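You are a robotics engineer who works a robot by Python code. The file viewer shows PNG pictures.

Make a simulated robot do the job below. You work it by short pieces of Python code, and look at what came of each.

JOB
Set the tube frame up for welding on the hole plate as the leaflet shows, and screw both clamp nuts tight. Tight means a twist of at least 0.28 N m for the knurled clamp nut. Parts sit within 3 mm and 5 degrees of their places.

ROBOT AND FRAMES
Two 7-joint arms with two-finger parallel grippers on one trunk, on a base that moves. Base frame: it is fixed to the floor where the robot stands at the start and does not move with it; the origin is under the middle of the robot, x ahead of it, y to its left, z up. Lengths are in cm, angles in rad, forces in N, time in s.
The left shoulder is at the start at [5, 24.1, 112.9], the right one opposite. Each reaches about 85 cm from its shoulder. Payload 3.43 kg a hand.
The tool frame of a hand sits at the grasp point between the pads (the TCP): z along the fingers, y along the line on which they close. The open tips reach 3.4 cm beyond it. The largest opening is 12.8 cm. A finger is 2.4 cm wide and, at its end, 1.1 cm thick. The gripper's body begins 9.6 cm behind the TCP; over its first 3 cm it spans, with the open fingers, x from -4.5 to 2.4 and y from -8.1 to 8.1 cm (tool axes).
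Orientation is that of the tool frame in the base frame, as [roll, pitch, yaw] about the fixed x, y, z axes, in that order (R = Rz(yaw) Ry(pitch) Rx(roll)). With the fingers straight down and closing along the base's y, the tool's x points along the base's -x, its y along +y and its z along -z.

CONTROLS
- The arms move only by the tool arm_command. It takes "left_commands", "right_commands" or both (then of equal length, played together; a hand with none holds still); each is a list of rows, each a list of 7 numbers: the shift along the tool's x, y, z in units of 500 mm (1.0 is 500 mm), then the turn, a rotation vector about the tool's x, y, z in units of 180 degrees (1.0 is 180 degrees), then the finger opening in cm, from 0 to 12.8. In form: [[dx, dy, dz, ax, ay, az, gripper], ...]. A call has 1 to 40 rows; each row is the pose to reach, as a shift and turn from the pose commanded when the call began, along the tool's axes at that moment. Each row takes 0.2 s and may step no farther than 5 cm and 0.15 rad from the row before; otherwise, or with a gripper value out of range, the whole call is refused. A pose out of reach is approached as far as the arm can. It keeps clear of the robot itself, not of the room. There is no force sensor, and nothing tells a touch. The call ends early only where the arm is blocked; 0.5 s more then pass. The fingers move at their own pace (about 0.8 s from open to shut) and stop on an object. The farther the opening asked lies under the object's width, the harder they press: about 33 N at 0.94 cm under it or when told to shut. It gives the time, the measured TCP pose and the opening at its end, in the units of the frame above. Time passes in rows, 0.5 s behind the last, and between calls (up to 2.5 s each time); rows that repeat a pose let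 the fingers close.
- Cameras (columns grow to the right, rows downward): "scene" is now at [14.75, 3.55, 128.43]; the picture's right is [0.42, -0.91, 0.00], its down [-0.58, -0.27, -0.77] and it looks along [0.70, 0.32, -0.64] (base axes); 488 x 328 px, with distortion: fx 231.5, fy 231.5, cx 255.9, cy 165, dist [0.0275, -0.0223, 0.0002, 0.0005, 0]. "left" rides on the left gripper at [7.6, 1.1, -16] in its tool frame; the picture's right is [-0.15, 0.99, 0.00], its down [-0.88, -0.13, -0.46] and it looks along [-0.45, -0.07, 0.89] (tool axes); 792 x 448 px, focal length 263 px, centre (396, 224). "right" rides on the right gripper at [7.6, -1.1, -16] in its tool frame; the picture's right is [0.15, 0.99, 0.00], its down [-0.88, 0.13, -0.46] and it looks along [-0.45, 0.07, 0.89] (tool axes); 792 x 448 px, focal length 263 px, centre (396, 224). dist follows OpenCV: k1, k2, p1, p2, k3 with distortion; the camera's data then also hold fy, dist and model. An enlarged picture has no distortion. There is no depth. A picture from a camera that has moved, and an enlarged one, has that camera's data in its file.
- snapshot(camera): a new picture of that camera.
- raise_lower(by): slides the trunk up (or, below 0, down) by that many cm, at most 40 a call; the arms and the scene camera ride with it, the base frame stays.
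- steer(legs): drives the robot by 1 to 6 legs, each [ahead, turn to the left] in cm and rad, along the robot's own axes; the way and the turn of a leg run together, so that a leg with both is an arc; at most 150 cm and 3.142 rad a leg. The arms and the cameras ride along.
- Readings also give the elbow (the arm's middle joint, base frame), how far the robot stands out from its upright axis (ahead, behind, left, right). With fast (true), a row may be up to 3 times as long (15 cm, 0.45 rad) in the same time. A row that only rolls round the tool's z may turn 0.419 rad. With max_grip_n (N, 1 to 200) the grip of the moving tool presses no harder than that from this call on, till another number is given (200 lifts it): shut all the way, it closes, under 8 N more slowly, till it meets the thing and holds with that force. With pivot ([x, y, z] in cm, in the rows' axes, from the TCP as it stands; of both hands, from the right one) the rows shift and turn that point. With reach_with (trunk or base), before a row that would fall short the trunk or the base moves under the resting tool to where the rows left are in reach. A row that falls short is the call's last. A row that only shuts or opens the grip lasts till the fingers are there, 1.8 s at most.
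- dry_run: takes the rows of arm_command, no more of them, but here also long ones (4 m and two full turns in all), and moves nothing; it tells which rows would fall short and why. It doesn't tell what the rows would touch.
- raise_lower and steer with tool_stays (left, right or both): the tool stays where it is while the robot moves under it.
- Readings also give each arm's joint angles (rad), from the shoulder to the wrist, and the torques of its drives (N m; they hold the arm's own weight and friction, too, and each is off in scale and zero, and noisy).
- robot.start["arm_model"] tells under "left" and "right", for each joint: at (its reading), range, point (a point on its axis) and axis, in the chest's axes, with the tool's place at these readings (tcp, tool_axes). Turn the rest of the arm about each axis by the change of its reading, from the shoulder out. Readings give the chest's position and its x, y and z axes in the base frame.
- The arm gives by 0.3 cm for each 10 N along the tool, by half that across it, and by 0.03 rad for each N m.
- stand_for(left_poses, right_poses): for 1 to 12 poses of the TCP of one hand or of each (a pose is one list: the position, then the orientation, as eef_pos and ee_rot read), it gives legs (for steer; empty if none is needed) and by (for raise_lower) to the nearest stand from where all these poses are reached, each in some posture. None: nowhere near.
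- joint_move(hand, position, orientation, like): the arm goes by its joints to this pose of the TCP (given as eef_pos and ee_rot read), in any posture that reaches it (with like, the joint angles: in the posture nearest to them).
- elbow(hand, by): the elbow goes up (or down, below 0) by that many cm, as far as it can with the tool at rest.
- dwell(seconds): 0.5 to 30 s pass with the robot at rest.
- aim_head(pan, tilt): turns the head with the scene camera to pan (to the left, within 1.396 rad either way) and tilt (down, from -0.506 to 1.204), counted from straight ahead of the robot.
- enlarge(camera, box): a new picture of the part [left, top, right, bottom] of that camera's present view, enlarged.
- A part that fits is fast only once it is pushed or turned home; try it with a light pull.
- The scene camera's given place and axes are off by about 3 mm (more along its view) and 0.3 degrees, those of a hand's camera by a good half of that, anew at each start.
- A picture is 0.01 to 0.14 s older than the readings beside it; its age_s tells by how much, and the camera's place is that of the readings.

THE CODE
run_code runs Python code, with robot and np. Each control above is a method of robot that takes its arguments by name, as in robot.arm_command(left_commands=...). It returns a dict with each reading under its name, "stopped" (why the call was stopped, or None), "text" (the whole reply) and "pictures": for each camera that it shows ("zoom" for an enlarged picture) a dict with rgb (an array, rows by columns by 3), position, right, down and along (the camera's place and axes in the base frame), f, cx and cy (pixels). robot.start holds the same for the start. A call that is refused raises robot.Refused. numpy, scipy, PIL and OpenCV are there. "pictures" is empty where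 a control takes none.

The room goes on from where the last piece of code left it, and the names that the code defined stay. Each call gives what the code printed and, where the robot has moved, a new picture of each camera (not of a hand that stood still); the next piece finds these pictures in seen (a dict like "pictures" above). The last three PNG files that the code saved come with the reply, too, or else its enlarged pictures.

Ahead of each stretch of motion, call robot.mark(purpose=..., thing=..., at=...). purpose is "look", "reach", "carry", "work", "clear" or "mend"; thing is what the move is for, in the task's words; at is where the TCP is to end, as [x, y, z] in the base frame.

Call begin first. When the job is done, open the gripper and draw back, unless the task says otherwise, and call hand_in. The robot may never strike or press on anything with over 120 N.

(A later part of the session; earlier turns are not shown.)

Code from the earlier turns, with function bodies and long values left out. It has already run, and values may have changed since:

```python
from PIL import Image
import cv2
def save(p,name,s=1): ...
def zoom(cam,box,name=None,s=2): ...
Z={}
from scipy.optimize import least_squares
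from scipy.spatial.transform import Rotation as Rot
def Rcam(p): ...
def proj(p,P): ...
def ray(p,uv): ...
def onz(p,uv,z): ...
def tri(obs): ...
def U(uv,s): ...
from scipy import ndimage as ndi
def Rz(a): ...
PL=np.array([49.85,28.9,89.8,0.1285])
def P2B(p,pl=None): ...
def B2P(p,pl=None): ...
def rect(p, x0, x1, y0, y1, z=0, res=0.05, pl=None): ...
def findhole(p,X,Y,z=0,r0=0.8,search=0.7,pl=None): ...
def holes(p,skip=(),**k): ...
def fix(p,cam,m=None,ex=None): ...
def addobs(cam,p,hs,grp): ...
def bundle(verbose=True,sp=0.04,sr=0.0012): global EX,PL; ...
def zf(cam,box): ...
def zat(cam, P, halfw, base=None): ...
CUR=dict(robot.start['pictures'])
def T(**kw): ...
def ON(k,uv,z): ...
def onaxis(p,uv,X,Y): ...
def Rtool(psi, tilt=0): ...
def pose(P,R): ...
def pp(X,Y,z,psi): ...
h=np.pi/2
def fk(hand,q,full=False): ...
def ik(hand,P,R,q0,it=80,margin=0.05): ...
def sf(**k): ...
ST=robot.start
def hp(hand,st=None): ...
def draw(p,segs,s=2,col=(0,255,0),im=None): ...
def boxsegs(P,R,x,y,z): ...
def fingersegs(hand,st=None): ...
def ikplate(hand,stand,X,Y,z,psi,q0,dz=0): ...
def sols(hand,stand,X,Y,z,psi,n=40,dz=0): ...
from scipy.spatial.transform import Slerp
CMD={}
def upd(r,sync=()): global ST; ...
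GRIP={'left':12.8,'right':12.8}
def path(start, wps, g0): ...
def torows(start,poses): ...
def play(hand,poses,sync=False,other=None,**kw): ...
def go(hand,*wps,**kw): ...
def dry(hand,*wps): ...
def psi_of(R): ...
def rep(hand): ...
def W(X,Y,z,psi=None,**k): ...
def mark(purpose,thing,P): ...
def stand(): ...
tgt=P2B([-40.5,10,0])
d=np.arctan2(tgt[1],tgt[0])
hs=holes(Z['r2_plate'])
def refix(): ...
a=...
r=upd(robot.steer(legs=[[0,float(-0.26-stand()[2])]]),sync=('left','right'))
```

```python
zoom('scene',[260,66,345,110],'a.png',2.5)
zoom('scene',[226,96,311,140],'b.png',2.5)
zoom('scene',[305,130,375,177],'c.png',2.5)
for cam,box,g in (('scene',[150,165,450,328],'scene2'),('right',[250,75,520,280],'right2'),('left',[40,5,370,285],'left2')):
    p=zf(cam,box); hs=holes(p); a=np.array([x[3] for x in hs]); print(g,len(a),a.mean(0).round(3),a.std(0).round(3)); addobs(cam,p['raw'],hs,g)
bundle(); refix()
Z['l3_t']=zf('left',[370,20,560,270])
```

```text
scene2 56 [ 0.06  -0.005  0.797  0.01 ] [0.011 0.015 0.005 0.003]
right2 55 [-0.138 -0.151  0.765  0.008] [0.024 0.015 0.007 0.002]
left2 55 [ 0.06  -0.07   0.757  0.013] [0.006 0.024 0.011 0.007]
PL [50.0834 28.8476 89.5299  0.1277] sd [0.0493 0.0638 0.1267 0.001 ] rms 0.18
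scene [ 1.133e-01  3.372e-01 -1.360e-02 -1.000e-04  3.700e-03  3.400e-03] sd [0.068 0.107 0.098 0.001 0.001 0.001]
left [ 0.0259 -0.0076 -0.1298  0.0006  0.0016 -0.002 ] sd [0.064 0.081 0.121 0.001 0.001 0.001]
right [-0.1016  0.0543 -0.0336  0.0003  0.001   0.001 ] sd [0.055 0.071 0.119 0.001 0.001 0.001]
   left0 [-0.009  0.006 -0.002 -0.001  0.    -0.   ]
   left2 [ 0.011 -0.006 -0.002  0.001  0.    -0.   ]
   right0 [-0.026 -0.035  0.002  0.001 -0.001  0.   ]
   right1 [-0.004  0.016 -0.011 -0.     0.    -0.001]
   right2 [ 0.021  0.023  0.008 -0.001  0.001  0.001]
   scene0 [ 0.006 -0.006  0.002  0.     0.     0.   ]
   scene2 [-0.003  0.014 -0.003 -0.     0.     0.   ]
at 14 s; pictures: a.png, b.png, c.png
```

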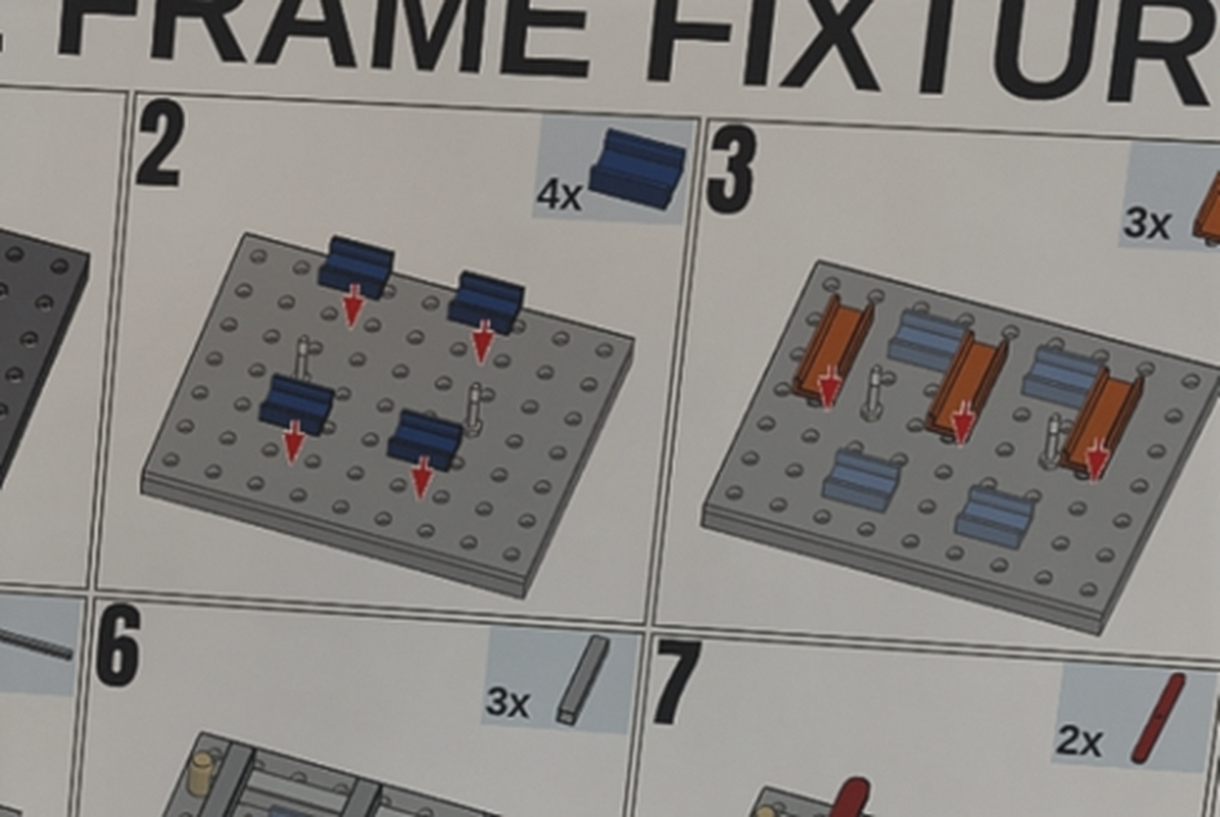

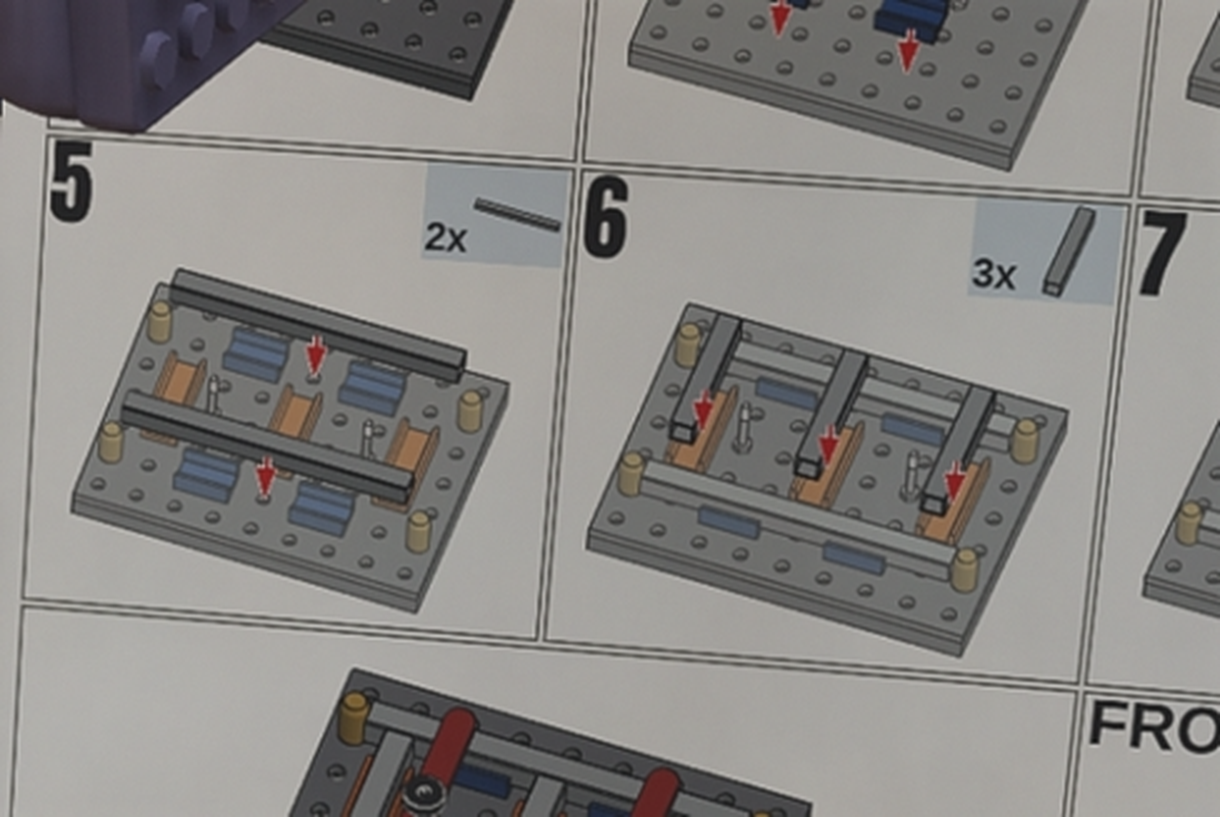

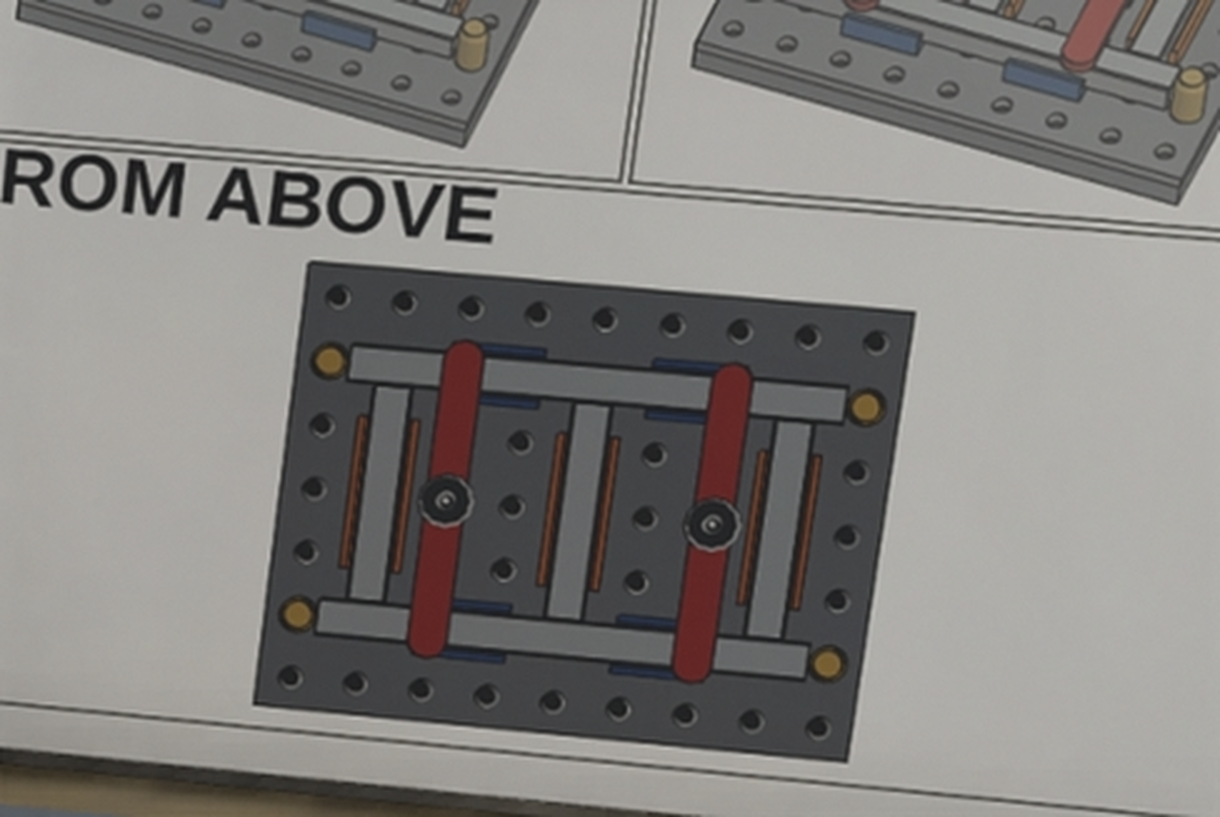

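```python
from scipy.spatial import ConvexHull
def prism(prof,a,b): return np.array([[x,t,z] for x in (a,b) for t,z in prof],float)
def saddle(Lh,Wd=2.25,Ht=2.5,ti=1.85,ci=1.5,cz=2.0,fl=0.9):
    # own frame: x along, y across, z up from the underside
    prof=[(-Wd,0),(-Wd,Ht),(-ti,Ht),(-ci,cz),(-ci,fl),(ci,fl),(ci,cz),(ti,Ht),(Wd,Ht),(Wd,0)]
    E=[]
    for k,(t,z) in enumerate(prof):
        if k in (0,1,8,9,4,5,2,7): E.append(([-Lh,t,z],[Lh,t,z]))
        t2,z2=prof[(k+1)%10]
        if k in (0,4,8,9,3,5,1,7):
            for x in (-Lh,Lh): E.append(([x,t,z],[x,t2,z2]))
    hull=[prism([(-Wd,0),(-Wd,fl),(Wd,fl),(Wd,0)],-Lh,Lh)]+[prism([(s*Wd,0),(s*Wd,Ht),(s*ti,Ht),(s*ci,cz),(s*ci,0)],-Lh,Lh) for s in (-1,1)]
    return dict(E=np.array(E,float),H=hull)
def boxm(Lh,Wd,Ht):
    E=boxsegs(np.zeros(3),np.eye(3),(-Lh,Lh),(-Wd,Wd),(0,Ht))
    return dict(E=np.array(E,float),H=[prism([(-Wd,0),(-Wd,Ht),(Wd,Ht),(Wd,0)],-Lh,Lh)])
def planes(V): return ConvexHull(V).equations
def hidden(C,X,eqs,shrink=0.02):
    hid=np.zeros(len(X),bool)
    for e in eqs:
        a=e[:,:3]@C+e[:,3]+shrink; d=(X-C)@e[:,:3].T
        with np.errstate(divide='ignore',invalid='ignore'):
            t=-a/d
        t0=np.where(d<0,t,-np.inf).max(1); t1=np.where(d>0,t,np.inf).min(1)
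        hid|=(np.maximum(t0,0)<np.minimum(t1,1))
    return hid
FY=0.25
def handhulls(hand,st=None):
    st=ST if st is None else st
    P,R=hp(hand,st); w=st[hand+'_gripper_width']/2; out=[]
    for s in (-1,1):
        V=[[x,FY+s*y,z] for x in (-1.45,1.45) for y,z in ((w-.2,3.6),(w+1.35,3.6),(w+1.9,-0.8),(w+2.8,-9.6),(w-.2,-9.6))]
        out.append(np.array(V)@R.T+P)
    V=[[x,y,z] for x in (-4.5,2.6) for y in (-8.5,8.5) for z in (-9.4,-14)]
    out.append(np.array(V)@R.T+P); return out
def edgepts(p,model,P,R,occ=(),rad=6,step=0.25,minc=4,sig=1.0):
    X=[];Dv=[]
    for a,b in model['E']:
        Ln=np.linalg.norm(b-a); n=max(1,int(Ln/step)); m=min(0.12/Ln,0.45)
        for t in (np.linspace(m,1-m,n) if n>1 else [.5]): X.append(a+(b-a)*t); Dv.append((b-a)/Ln)
    X=np.array(X); Dv=np.array(Dv); Xw=X@R.T+P
    eqs=[planes(V@R.T+P) for V in model['H']]+[planes(V) for V in occ]
    ok=~hidden(p['position'],Xw,eqs)&((Xw-p['position'])@p['along']>2)
    uv=proj(p,Xw); t=proj(p,Xw+0.05*Dv@R.T)-uv; t/=np.linalg.norm(t,axis=1)[:,None]+1e-12; nrm=np.c_[-t[:,1],t[:,0]]
    Hh,Ww=p['rgb'].shape[:2]; ok&=(uv[:,0]>rad+2)&(uv[:,0]<Ww-rad-3)&(uv[:,1]>rad+2)&(uv[:,1]<Hh-rad-3)
    X,uv,t,nrm=X[ok],uv[ok],t[ok],nrm[ok]
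    if len(X)==0: return X,uv,nrm,np.zeros(0)
    im=cv2.GaussianBlur(np.asarray(p['rgb']).astype(np.float32),(0,0),sig)
    s=np.arange(-rad,rad+.01,.25); pr=0
    for k in (-2,-1,0,1,2):
        q=(uv[:,None]+nrm[:,None]*s[None,:,None]+t[:,None]*k).astype(np.float32)
        pr=pr+np.stack([ndi.map_coordinates(im[...,c],[q[...,1],q[...,0]],order=1,mode='nearest') for c in range(3)],-1)/5
    g=np.linalg.norm(np.gradient(ndi.gaussian_filter1d(pr,2,axis=1),axis=1),axis=2)*4
    gw=g*np.exp(-.5*(s/(rad*.8))**2); m=gw.argmax(1); off=np.zeros(len(X)); good=np.zeros(len(X),bool)
    for i in range(len(X)):
        j=m[i]
        while 0<j<len(s)-1 and (g[i,j+1]>g[i,j] or g[i,j-1]>g[i,j]): j+=1 if g[i,j+1]>g[i,j-1] else -1
        if 1<j<len(s)-2 and g[i,j]>minc:
            den=g[i,j-2]-2*g[i,j]+g[i,j+2]; off[i]=s[j]+(.5*.5*(g[i,j-2]-g[i,j+2])/den if den<0 else 0); good[i]=True
    return X[good],(uv+nrm*off[:,None])[good],nrm[good],g[np.arange(len(X)),m][good]
def fitpose(views,mk,P,R,sig=(1,1,1,.002,.002,.1),rads=(10,6,3,3),par0=(),parsig=(),step=.25,minc=2.5,verbose=False):
    # views: (picture, occluders); mk: model or function of extra parameters; sig: priors on shift (base axes) and turn
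    x=np.r_[np.zeros(6),par0]; sig=np.r_[sig,parsig]; x00=x.copy()
    M=(lambda x:mk(*x[6:])) if callable(mk) else (lambda x:mk)
    ps=lambda x:(P+x[:3],Rot.from_rotvec(x[3:6]).as_matrix()@R)
    for rad in rads:
        m=M(x); obs=[edgepts(p,m,*ps(x),occ,rad,step,minc) for p,occ in views]
        if callable(mk):
            idx=[]
            for X,_,_,_ in obs:
                A=m['E'][:,0]; Bv=m['E'][:,1]-A
                t=np.clip(((X[:,None]-A)*Bv).sum(2)/(Bv*Bv).sum(1),0,1); dd=np.linalg.norm(X[:,None]-A-t[...,None]*Bv,axis=2); k=dd.argmin(1); idx.append((k,t[np.arange(len(X)),k]))
        def f(x):
            Pp,Rr=ps(x); r=[]; mm=M(x) if callable(mk) else None
            for n_,((p,_),(X,uv,n,c)) in enumerate(zip(views,obs)):
                if len(X)==0: continue
                if mm is not None: k,t=idx[n_]; X=mm['E'][k,0]+(mm['E'][k,1]-mm['E'][k,0])*t[:,None]
                e=((proj(p,X@Rr.T+Pp)-uv)*n).sum(1)
                r.append(np.sign(e)*np.sqrt(np.log1p((e/0.8)**2))*0.6)
            return np.concatenate(r+[(x-x00)/sig])
        s=least_squares(f,x,x_scale=np.minimum(sig,1)); x=s.x
    n=sum(len(o[0]) for o in obs); sd=np.sqrt(np.diag(np.linalg.inv(s.jac.T@s.jac)))
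    if verbose: print('  n',[len(o[0]) for o in obs],'med',np.median(np.abs(s.fun[:n])).round(2),'x',x.round(3),'sd',sd.round(3))
    return (*ps(x),x[6:]) if callable(mk) else ps(x)
def msegs(m,P,R): return [(R@a+P,R@b+P) for a,b in m['E']]
def place(X,Y,z,yaw): return P2B([X,Y,z]),Rz(yaw+PL[3])
def show(P,R):
    yaw=np.arctan2(R[1,0],R[0,0])-PL[3]; up=Rz(-PL[3])@R[:,2]
    return f'{B2P(P).round(3)} yaw {(yaw+np.pi)%(2*np.pi)-np.pi:.4f} up {up[:2].round(4)}'
PART=dict(B1=(0.84,42.07),B2=(1.34,51.56),B3=(7.83,41.7),B4=(8.3,51.2),O1=(16.6,48.3),O2=(24.4,47.85),O3=(32.2,47.45))
Z['l3_b']=zf('left',[390,20,530,150]); Z['s3_b']=zf('scene',[35,160,150,230]); Z['s3_o']=zf('scene',[85,110,185,177]); Z['r3_b']=zf('right',[560,140,690,225]); Z['r3_o']=zf('right',[560,215,690,305]); Z['l3_o']=zf('left',[430,115,560,255])
POSE={n:place(*v,-1.4,h-0.053) for n,v in PART.items()}
def others(n): return [V@POSE[k][1].T+POSE[k][0] for k in POSE if k!=n and k[0] in 'BO' for V in saddle(3.5 if k[0]=='B' else 6)['H']]
for n in ('B1','B2','B3','B4'):
    v=[(Z[k],others(n)) for k in ('l3_b','s3_b','r3_b','l_b','s_b')]
    P,R,par=fitpose(v,saddle,*POSE[n],par0=(3.5,2.25,2.5,1.85,1.5,2.0,0.9),parsig=[.2]*7,rads=(6,4,3),verbose=True); print(n,show(P,R)); POSE[n]=(P,R)
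im=None
for n in ('B1','B2','B3','B4'): im=draw(Z['l3_b'],msegs(saddle(*par),*POSE[n]),2,im=im)
Image.fromarray(im).save('a.png')
```

```text
n [248, 247, 249, 249, 245] med 0.32 x [ 3.000e-02  1.700e-02 -1.290e-01 -0.000e+00  3.000e-03 -1.000e-03
  3.489e+00  2.294e+00  2.602e+00  1.835e+00  1.550e+00  2.000e+00
  9.890e-01] sd [0.005 0.009 0.013 0.002 0.002 0.001 0.007 0.004 0.013 0.005 0.007 0.2
 0.015]
B1 [ 0.872 42.083 -1.529] yaw 1.5169 up [ 0.0026 -0.0002]
  n [255, 248, 252, 255, 240] med 0.32 x [ 2.600e-02  3.700e-02 -1.350e-01 -0.000e+00  3.000e-03 -1.000e-03
  3.508e+00  2.297e+00  2.601e+00  1.823e+00  1.552e+00  2.000e+00
  9.800e-01] sd [0.005 0.01  0.013 0.002 0.002 0.001 0.008 0.004 0.013 0.005 0.007 0.2
 0.014]
B2 [ 1.37  51.593 -1.535] yaw 1.5169 up [0.0026 0.0001]
  n [252, 238, 239, 245, 213] med 0.31 x [ 5.000e-02  2.400e-02 -1.330e-01  0.000e+00  1.000e-03  1.000e-03
  3.485e+00  2.293e+00  2.590e+00  1.835e+00  1.548e+00  2.000e+00
  9.900e-01] sd [0.007 0.009 0.014 0.002 0.002 0.002 0.007 0.005 0.014 0.006 0.009 0.2
 0.016]
B3 [ 7.882 41.717 -1.533] yaw 1.5183 up [ 0.0008 -0.0002]
  n [258, 244, 250, 251, 220] med 0.25 x [ 7.100e-02  4.200e-02 -1.410e-01 -1.000e-03  0.000e+00 -3.000e-03
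  3.508e+00  2.297e+00  2.593e+00  1.829e+00  1.540e+00  2.000e+00
  9.930e-01] sd [0.006 0.01  0.014 0.002 0.002 0.001 0.007 0.004 0.013 0.006 0.008 0.2
 0.014]
B4 [ 8.376 51.232 -1.541] yaw 1.5147 up [0.0003 0.0012]
at 14 s; pictures: a.png
```

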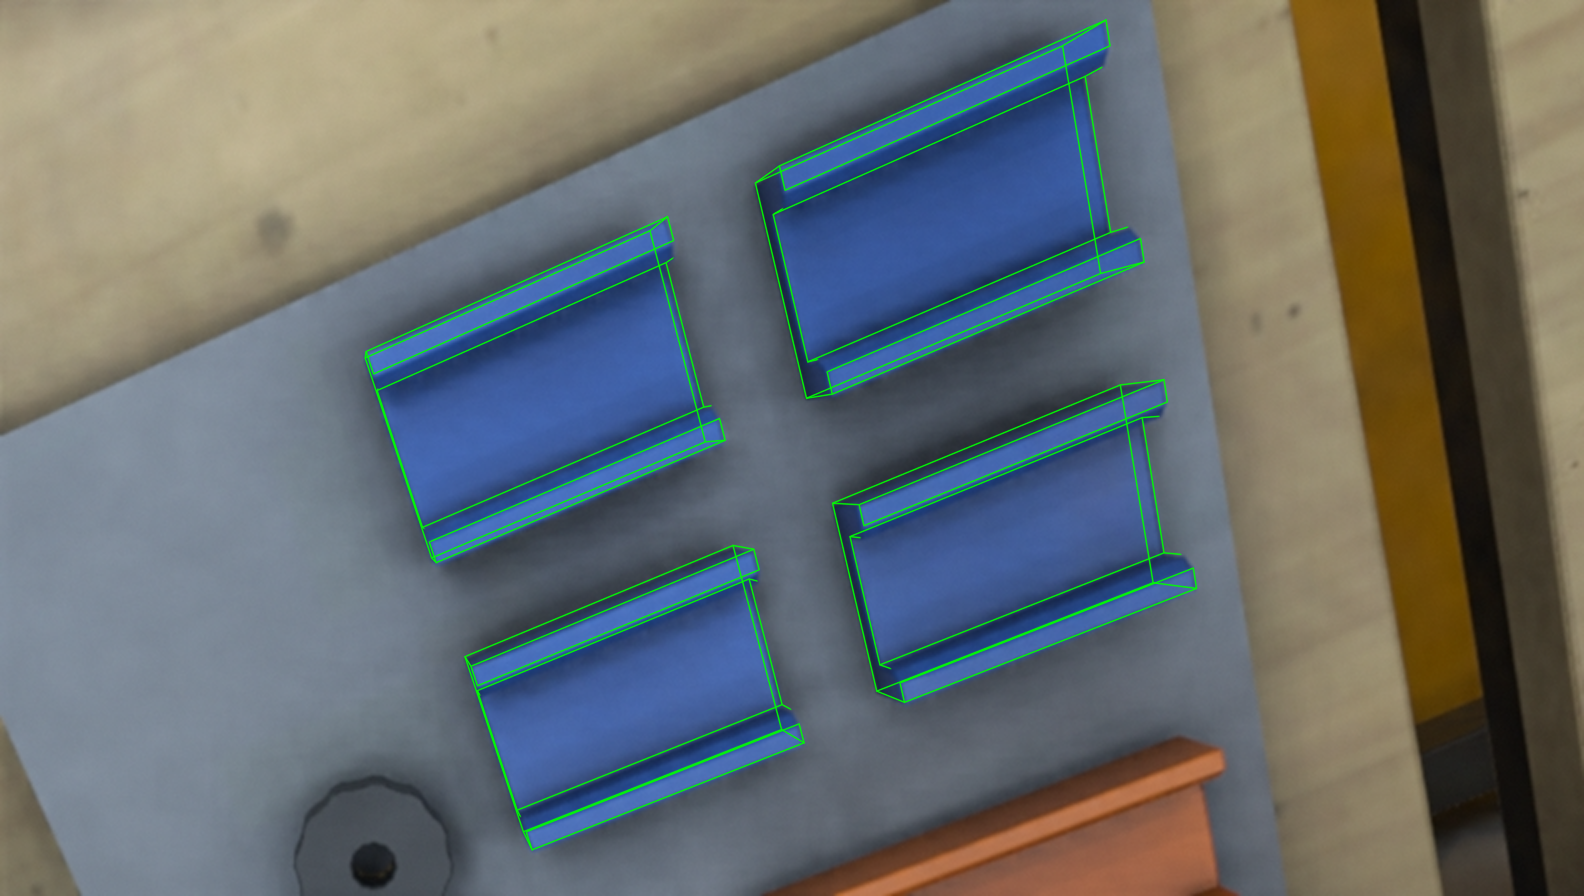

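```python
MB=saddle(3.5,2.3,2.6,1.835,1.55,2.1,1.0); MO=saddle(6.0,2.3,2.6,1.835,1.55,2.1,1.0)
for n in ('O1','O2','O3'):
    v=[(Z[k],others(n)+(handhulls('left') if k[0]=='l' else handhulls('right') if k[0]=='r' else [])) for k in ('l3_o','s3_o','r3_o','s_o')]
    P,R,par=fitpose(v,saddle,*POSE[n],par0=(6,2.3,2.6,1.835,1.55,2.0,1.0),parsig=[.2]*7,rads=(6,4,3),verbose=True); print(n,show(P,R)); POSE[n]=(P,R)
def chest():
    return np.array(ST['chest position'],float),np.array(ST['chest axes'],float).T
def ikb(hand,P,R,q0):
    c,A=chest(); return ik(hand,A.T@(P-c),A.T@R,q0,it=150)
Rg=Rtool(-h-0.054+PL[3]); Pg=P2B([0.87,42.08,11])-Rg[:,1]*FY
q,e=ikb('left',Pg,Rg,[1.75,1.5,-1.6,2.1,1.6,-1.6,-0.8]); print(q.round(2),e)
c,A=chest(); q0=np.array(ST['left_joint angles'])
for s in np.linspace(0,1,8):
    P,R,pts,_=fk('left',q0+(q-q0)*s,True); print(B2P(A@P+c).round(1),R[:,2].round(2),pts[3].round(0))
Pr=c+A@np.array([32,-33,3.]); Rr=Rtool(ST['robot x, y, heading'][2])
dry('right',dict(P=Pr,R=Rr))
```

```text
n [362, 361, 362, 363] med 0.29 x [ 6.600e-02  5.000e-03 -1.450e-01 -1.000e-03 -1.000e-03 -0.000e+00
  6.001e+00  2.306e+00  2.597e+00  1.806e+00  1.564e+00  2.000e+00
  9.830e-01] sd [0.008 0.011 0.012 0.001 0.002 0.001 0.01  0.006 0.011 0.007 0.012 0.2
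 0.015]
O1 [16.666 48.297 -1.545] yaw 1.5177 up [-0.0005  0.0013]
  n [164, 353, 305, 329] med 0.29 x [-1.440e-01 -1.410e-01 -4.000e-03  4.000e-03 -1.000e-03  1.000e-02
  5.942e+00  2.297e+00  2.612e+00  1.791e+00  1.558e+00  2.000e+00
  1.001e+00] sd [0.013 0.016 0.017 0.002 0.002 0.002 0.012 0.007 0.013 0.011 0.015 0.2
 0.016]
O2 [24.24  47.729 -1.404] yaw 1.5280 up [-0.002  -0.0038]
  n [150, 329, 105, 307] med 0.31 x [-2.400e-02 -1.300e-02 -9.100e-02  4.000e-03  0.000e+00  1.700e-02
  5.945e+00  2.324e+00  2.618e+00  1.837e+00  1.588e+00  2.000e+00
  9.900e-01] sd [0.018 0.018 0.021 0.002 0.002 0.002 0.013 0.011 0.017 0.016 0.022 0.2
 0.021]
O3 [32.175 47.44  -1.491] yaw 1.5352 up [-0.0002 -0.0038]
[ 1.88  1.67 -1.47  2.04  1.73 -1.95 -0.95] 7.868479045473501e-06
[ 7.6 34.1 32. ] [ 0. -0. -1.] [11. 45. 22.]
[ 4.3 42.6 31.2] [ 0.03  0.03 -1.  ] [ 5. 48. 20.]
[ 0.8 48.5 27.9] [ 0.03 -0.   -1.  ] [ 0. 50. 17.]
[-1.6 51.3 23.1] [ 0.02 -0.06 -1.  ] [-3. 52. 12.]
[-2.5 51.1 18.1] [ 0.01 -0.11 -0.99] [-3. 53.  7.]
[-2.  48.8 14.1] [-0.01 -0.12 -0.99] [-2. 54.  3.]
[-0.8 45.5 11.7] [-0.02 -0.09 -1.  ] [ 1. 55.  1.]
[ 0.6 42.1 11. ] [-0.  0. -1.] [ 4. 55. -0.]
12 right hand would fall short: row 1, 2, 3, 4, 5, 6, 7, 8, 9, 10, 11, 12 (row 1: the arm would meet the robot's body; short by 0.5 cm and 0.0 rad; another posture of the arm reaches the last pose; with reach_with the robot looks for a place from which the rows are in reach)
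at 14 s; pictures: scene
```

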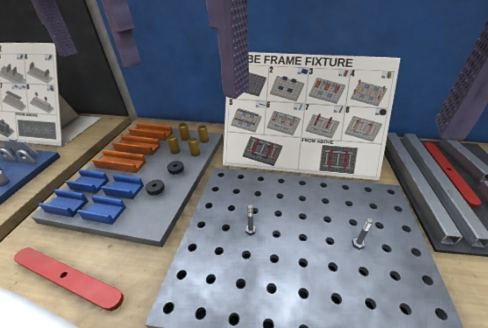

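```python
for mid in ([36,0,9],[40,-8,8],[33,3,6]):
    dry('right',dict(P=c+A@np.array(mid,float),r=8),dict(P=Pr,R=Rr))
print(ikb('right',Pr,Rr,[1.8,0.8,-1.6,2.1,-1.6,1.6,-1.5]))
```

```text
13 every row is in reach
13 every row is in reach
13 every row is in reach
(array([ 2.79284427,  1.10077854, -2.12222237,  1.89170171, -0.90537522,
        1.95303472, -2.36590051]), np.float64(6.254055157735457e-05))
at 14 s; pictures: scene
```

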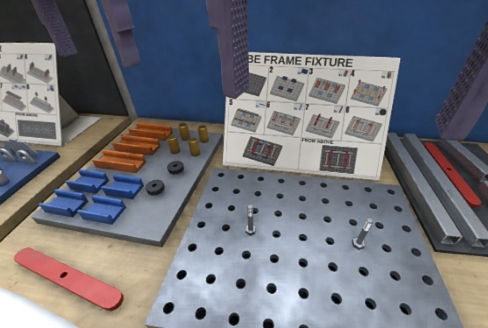

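```python
Pr=c+A@np.array([34,-33,-5.])
wp=[dict(P=c+A@np.array([37,-1,9.]),r=8),dict(P=Pr,R=Rr)]
dry('right',*wp)
mark('clear','right hand out of the work area',Pr)
pr=path(CMD['right'],wp,12.8)
play('right',pr,other=[(*CMD['left'],6.2)],sync=True)
mark('reach','blue saddle',Pg)
like=[1.8,1.67,-1.55,2.04,1.65,-1.8,-0.95]
r=upd(robot.joint_move(hand='left',position=list(map(float,Pg)),orientation=pose(Pg,Rg)[3:],like=like)); CMD['left']=(Pg,Rg); rep('left'); print(r['text'])
```

```text
13 every row is in reach
right t 16.9 plate [-17.61 -35.23  18.33] psi -0.278 err [-0.08  0.01 -0.09] [ 0.0006 -0.0002  0.0034] w 12.78 
   q [2.227, 1.244, -1.674, 2.032, -1.134, 1.932, -2.283] tq [7.44, -4.14, 4.84, -1.62, 0.04, -0.01, 0.06]
left t 21.1 plate [ 0.65 41.96 11.02] psi -1.622 err [ 0.03 -0.13  0.02] [0.0022 0.0035 0.0025] w 6.18 
   q [1.772, 1.67, -1.367, 2.032, 1.74, -1.944, -0.951] tq [5.11, -2.27, 4.88, -0.99, 0.08, -0.03, 0.01]
time: 21.1
left_eef_pos: [45.38, 70.55, 100.55]
left_ee_rot: [-3.138, -0.002, 1.647]
left_gripper_width: 6.18
left_joint angles: [1.772, 1.67, -1.367, 2.032, 1.74, -1.944, -0.951]
left_joint torques: [5.11, -2.27, 4.88, -0.99, 0.08, -0.03, 0.01]
left_elbow: [20.38, 83.3, 113.05]
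right_eef_pos: [37.11, -8.33, 107.88]
right_ee_rot: [3.141, 0.0, 2.991]
right_gripper_width: 12.78
right_joint angles: [2.257, 1.239, -1.702, 2.028, -1.127, 1.929, -2.286]
right_joint torques: [6.94, -3.94, 5.35, -1.83, 0.07, -0.08, 0.01]
right_elbow: [14.85, -24.94, 120.36]
trunk travel left (down, up): [-30.0, 10.1]
robot x, y, heading: [8.28, 29.51, -0.155]
stands out: [38.8, 28.0, 60.9, 59.2]
chest position: [8.46, 29.27, 112.75]
chest axes: [[0.9886, -0.1504, -0.0001], [0.1504, 0.9886, 0.0001], [0.0001, -0.0001, 1.0]]
head pan, tilt: [0.429, 0.691]
at 21 s; pictures: scene, right, left
```

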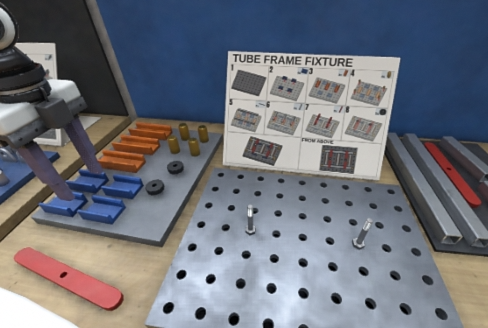

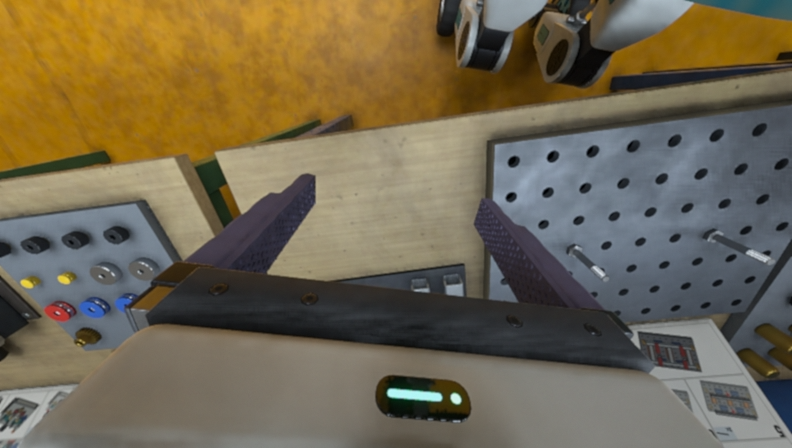

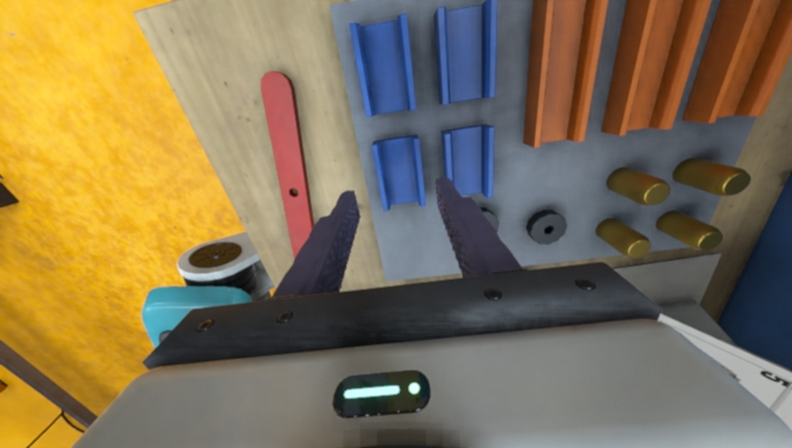

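```python
def fingersegs(hand,st=None):
    st=ST if st is None else st
    P,R=hp(hand,st); w=st[hand+'_gripper_width']/2
    return boxsegs(P,R,(-1.2,1.2),(FY+w,FY+w+1.1),(-0.8,3.4))+boxsegs(P,R,(-1.2,1.2),(FY-w,FY-w-1.1),(-0.8,3.4))
def tool(hand,P,R=None):
    Pt,Rt=hp(hand)
    return (Rt.T@(P-Pt)) if R is None else (Rt.T@(P-Pt),Rt.T@R)
p=zf('left',[300,120,500,240]); 
P,R=fitpose([(p,handhulls('left')+others('B1'))],MB,*POSE['B1'],sig=(1,1,.1,.003,.003,.1),verbose=True); print(show(P,R),tool('left',P).round(2))
im=draw(p,msegs(MB,P,R)+fingersegs('left'),2); Image.fromarray(im).save('a.png'); B1m=(P,R)
Z['l4_o']=zf('left',[510,0,792,160]); Z['l4_p']=zf('left',[520,150,760,270])
for n in ('O1','O2','O3'):
    v=[(Z[k],others(n)) for k in ('l4_o','s3_o','s_o')]
    P,R=fitpose(v,MO,*POSE[n],sig=(1,1,.1,.003,.003,.1),rads=(12,6,4,3),verbose=True); print(n,show(P,R)); POSE[n]=(P,R)
im=None
for n in ('O1','O2','O3'): im=draw(Z['l4_o'],msegs(MO,*POSE[n]),2,im=im)
Image.fromarray(im).save('b.png'); save(Z['l4_p'],'c.png',1.5)
p=zf('right',[480,95,792,330]); hs=holes(p); addobs('right',p['raw'],hs,'right3'); print(len(hs),np.array([x[3] for x in hs]).mean(0))
```

```text
n [252] med 0.32 x [ 0.103 -0.105  0.086 -0.    -0.     0.001] sd [0.006 0.009 0.038 0.003 0.003 0.002]
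[ 0.96  41.966 -1.443] yaw 1.5180 up [ 0.0025 -0.0001] [-1.000e-02  3.600e-01  1.246e+01]
  n [254, 366, 369] med 0.35 x [ 0.258  0.398 -0.226  0.    -0.002  0.001] sd [0.008 0.018 0.009 0.002 0.002 0.001]
O1 [16.973 48.659 -1.77 ] yaw 1.5191 up [-0.0027  0.0012]
  n [96, 369, 334] med 0.23 x [ 0.131  0.124 -0.065 -0.003 -0.001 -0.008] sd [0.011 0.011 0.009 0.001 0.002 0.002]
O2 [24.386 47.835 -1.468] yaw 1.5203 up [-0.0026 -0.0006]
  n [23, 330, 310] med 0.22 x [-0.021 -0.021  0.033 -0.003 -0.001 -0.015] sd [0.015 0.011 0.01  0.002 0.002 0.002]
O3 [32.151 47.422 -1.457] yaw 1.5200 up [-0.0005 -0.0011]
40 [ 0.06807242 -0.27343268  0.78026822  0.00968448]
at 21 s; pictures: a.png, b.png, c.png
```

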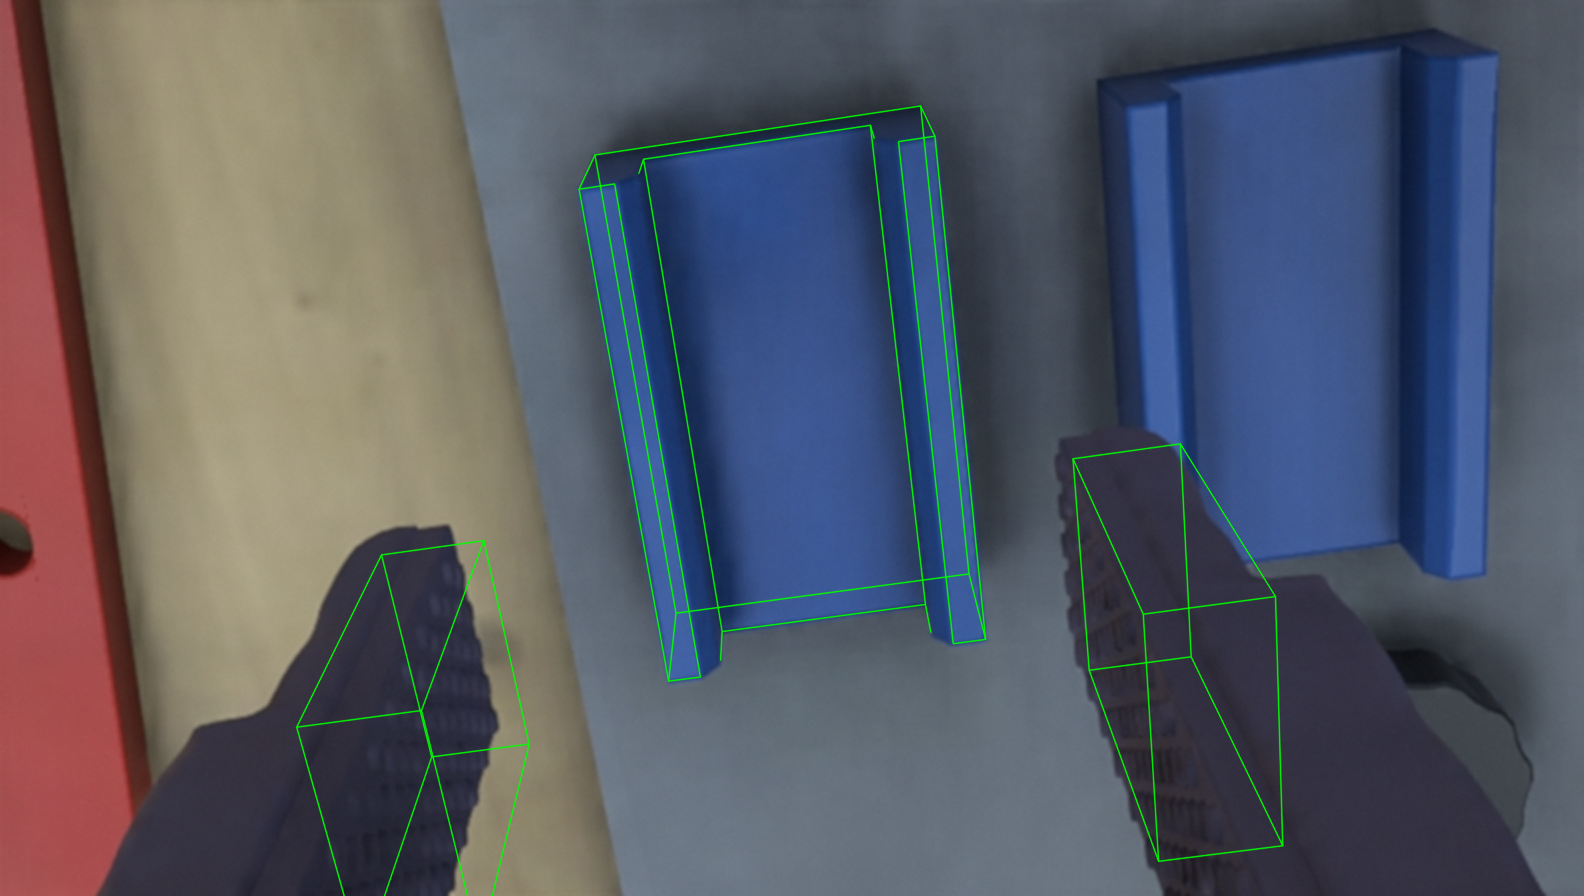

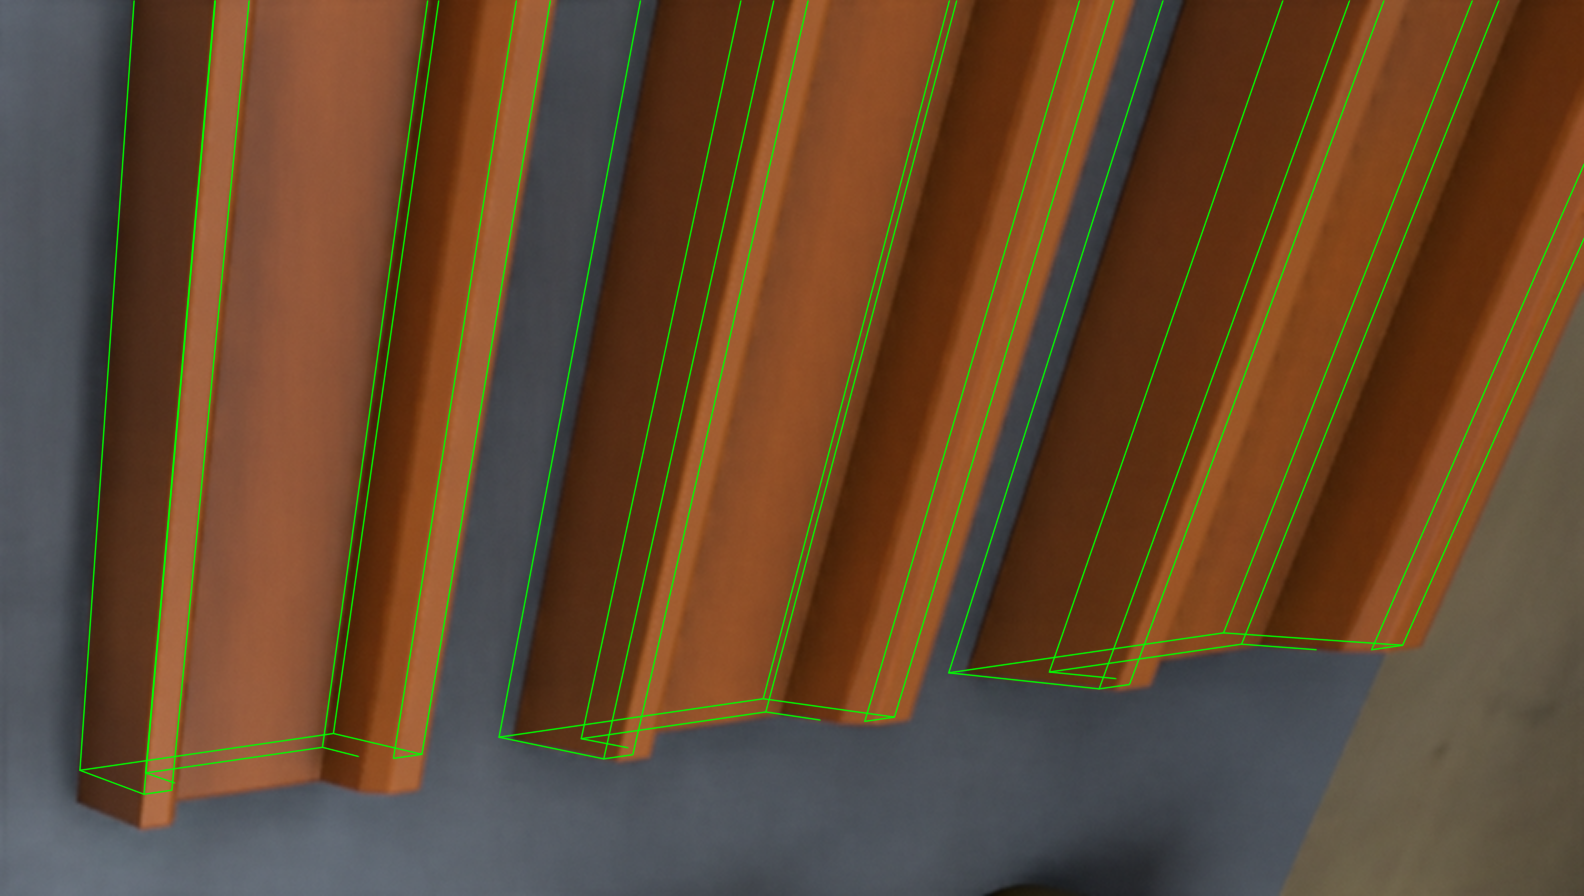

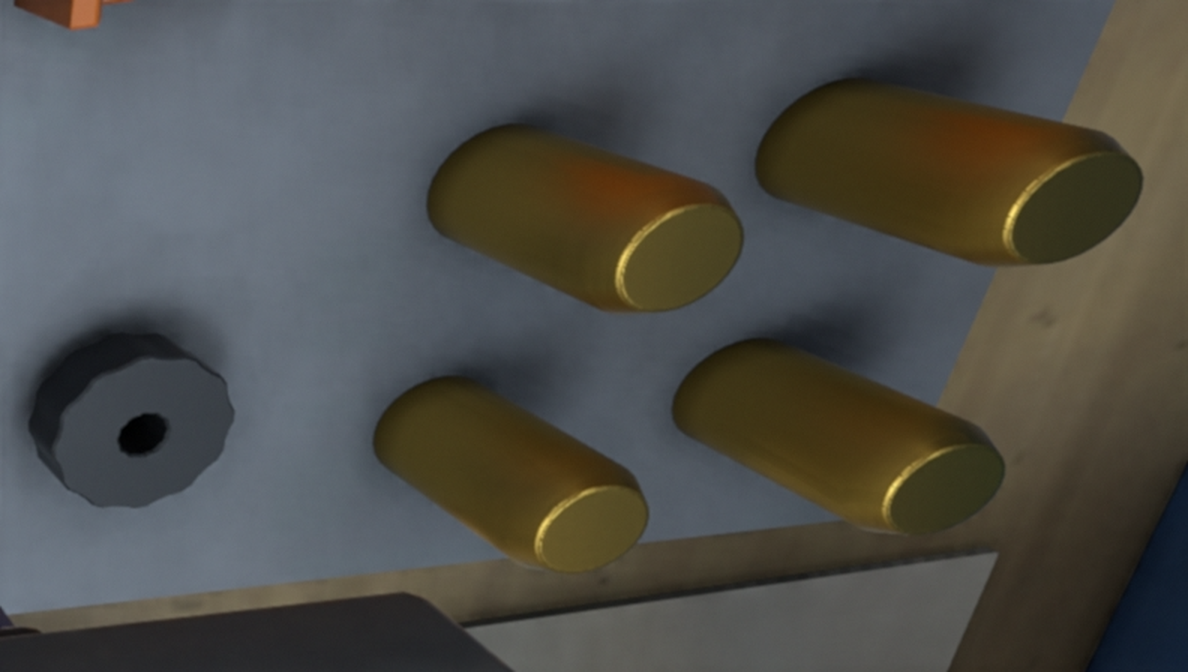

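```python
FY=0.05
POSE['O1']=place(16.62,48.27,-1.5,1.518); POSE['O2']=place(24.39,47.85,-1.5,1.518); POSE['O3']=place(32.17,47.44,-1.5,1.518)
def yaw_of(R): return np.arctan2(R[1,0],R[0,0])
def wrap(a,m=2*np.pi): return (a+m/2)%m-m/2
def aimgrip(hand,P,R,want,sym=np.pi):
    # command pose that brings the seen part's origin to `want` (tool axes), its long axis along tool x
    Pt,Rt=hp(hand); Pc,Rc=CMD[hand]
    dy=0 if sym is None else wrap(yaw_of(R)-yaw_of(Rt),sym); Rn=Rz(dy)@Rc
    return Pc+(P-Pt)-Rn@np.array(want,float),Rn
Pn,Rn=aimgrip('left',*B1m,(0,FY,3.85))
mark('reach','blue saddle',Pn)
ps=path(CMD['left'],[dict(P=Pn+[0,0,4.5],R=Rn,g=6.0),dict(P=Pn,v=2.2)],GRIP['left'])
play('left',ps+[(Pn,Rn,3.3)])
p=zf('left',[300,120,500,260])
P,R=fitpose([(p,handhulls('left')+others('B1'))],MB,*B1m,sig=(1,1,.2,.005,.005,.1),rads=(20,10,5,3),verbose=True); print(show(P,R),tool('left',P).round(2))
Image.fromarray(draw(p,msegs(MB,P,R)+fingersegs('left'),2)).save('a.png')
save(zat('scene',P,45),'b.png',2)
```

```text
left t 23.2 plate [ 0.82 42.05  2.32] psi -1.627 err [-0.06 -0.05 -0.07] [ 0.001  -0.0006 -0.0013] w 4.54 
   q [1.607, 1.74, -1.51, 2.096, 1.614, -1.656, -0.991] tq [4.75, -0.47, 4.5, 0.08, 0.2, -0.3, 0.02]
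  n [217] med 0.27 x [ 0.041 -0.015  0.126 -0.    -0.004  0.001] sd [0.006 0.009 0.022 0.004 0.003 0.001]
[ 0.999 41.945 -1.317] yaw 1.5189 up [-0.0013  0.0008] [-0.1   0.18  3.64]
at 23 s; pictures: scene, left, a.png, b.png
```

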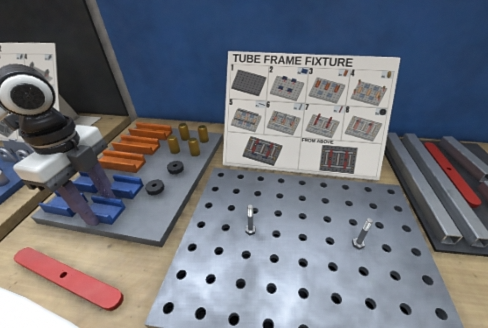

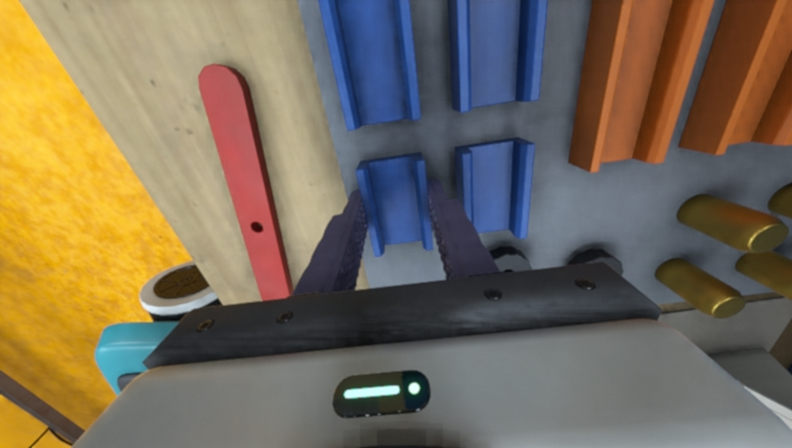

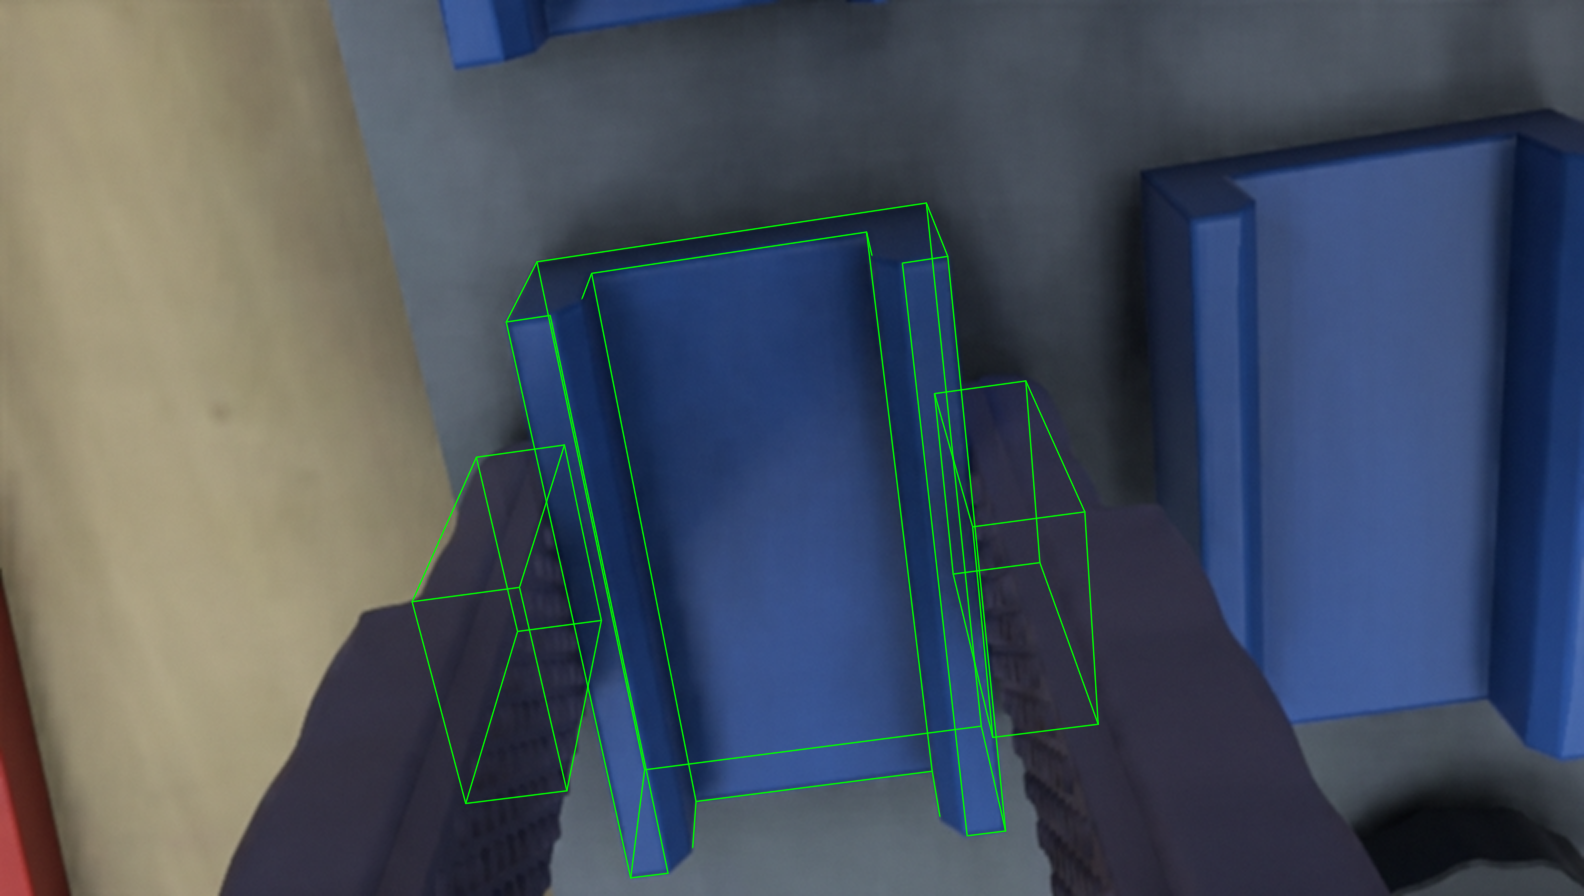

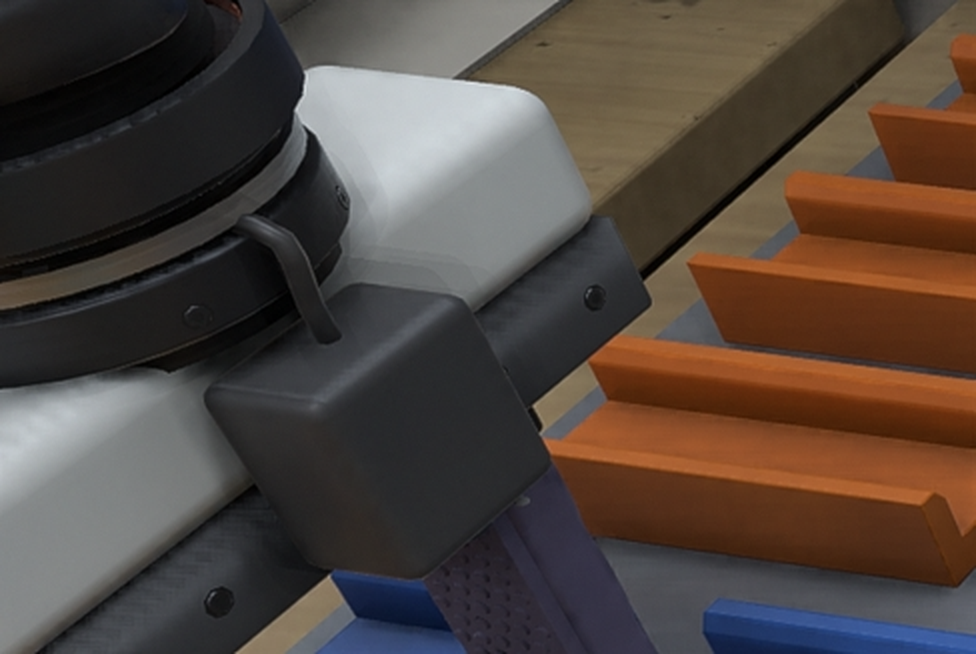

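```python
def zat(cam,P,halfw):
    p=robot.snapshot(camera=cam)['pictures'][cam]; CUR[cam]=p
    uv=proj(p,P)[0]; H_,W_=p['rgb'].shape[:2]; hh=halfw*H_/W_
    x0=min(max(uv[0]-halfw,0),W_-2*halfw); y0=min(max(uv[1]-hh,0),H_-2*hh)
    return zf(cam,[int(round(x0)),int(round(y0)),int(round(x0+2*halfw)),int(round(y0+2*hh))])
INH=tool('left',P,R)
def cmdfor(inh,X,Y,z,psi):
    Rn=Rtool(psi+PL[3]); return P2B([X,Y,z])-Rn@inh[0],Rn
Ph,Rh=cmdfor(INH,10,-7.5,2.8,-h)
P0,R0=CMD['left']
wp=[dict(P=P0+[0,0,2.0],v=1.5),dict(P=P0+[0,0,6.5],r=3),dict(P=P2B([10,14,8.6]),R=Rh,r=8),dict(P=Ph+[0,0,1.5],r=2),dict(P=Ph,v=2)]
dry('left',*wp)
mark('carry','blue saddle',Ph)
go('left',*wp)
save(zat('scene',P2B([0.85,42,-1.5]),41),'a.png',2)
save(zat('scene',P2B([10,-7.5,2]),41),'b.png',2)
```

```text
17 every row is in reach
left t 27.1 plate [ 9.91 -7.46  6.5 ] psi -1.567 err [ 0.09 -0.06  0.06] [ 0.     -0.0046  0.0035] w 4.51 
   q [1.677, 0.124, -1.518, 1.157, 1.639, -1.672, -0.25] tq [17.13, 0.67, 5.09, -0.35, 0.02, 0.06, 0.03]
at 27 s; pictures: scene, left, a.png, b.png
```

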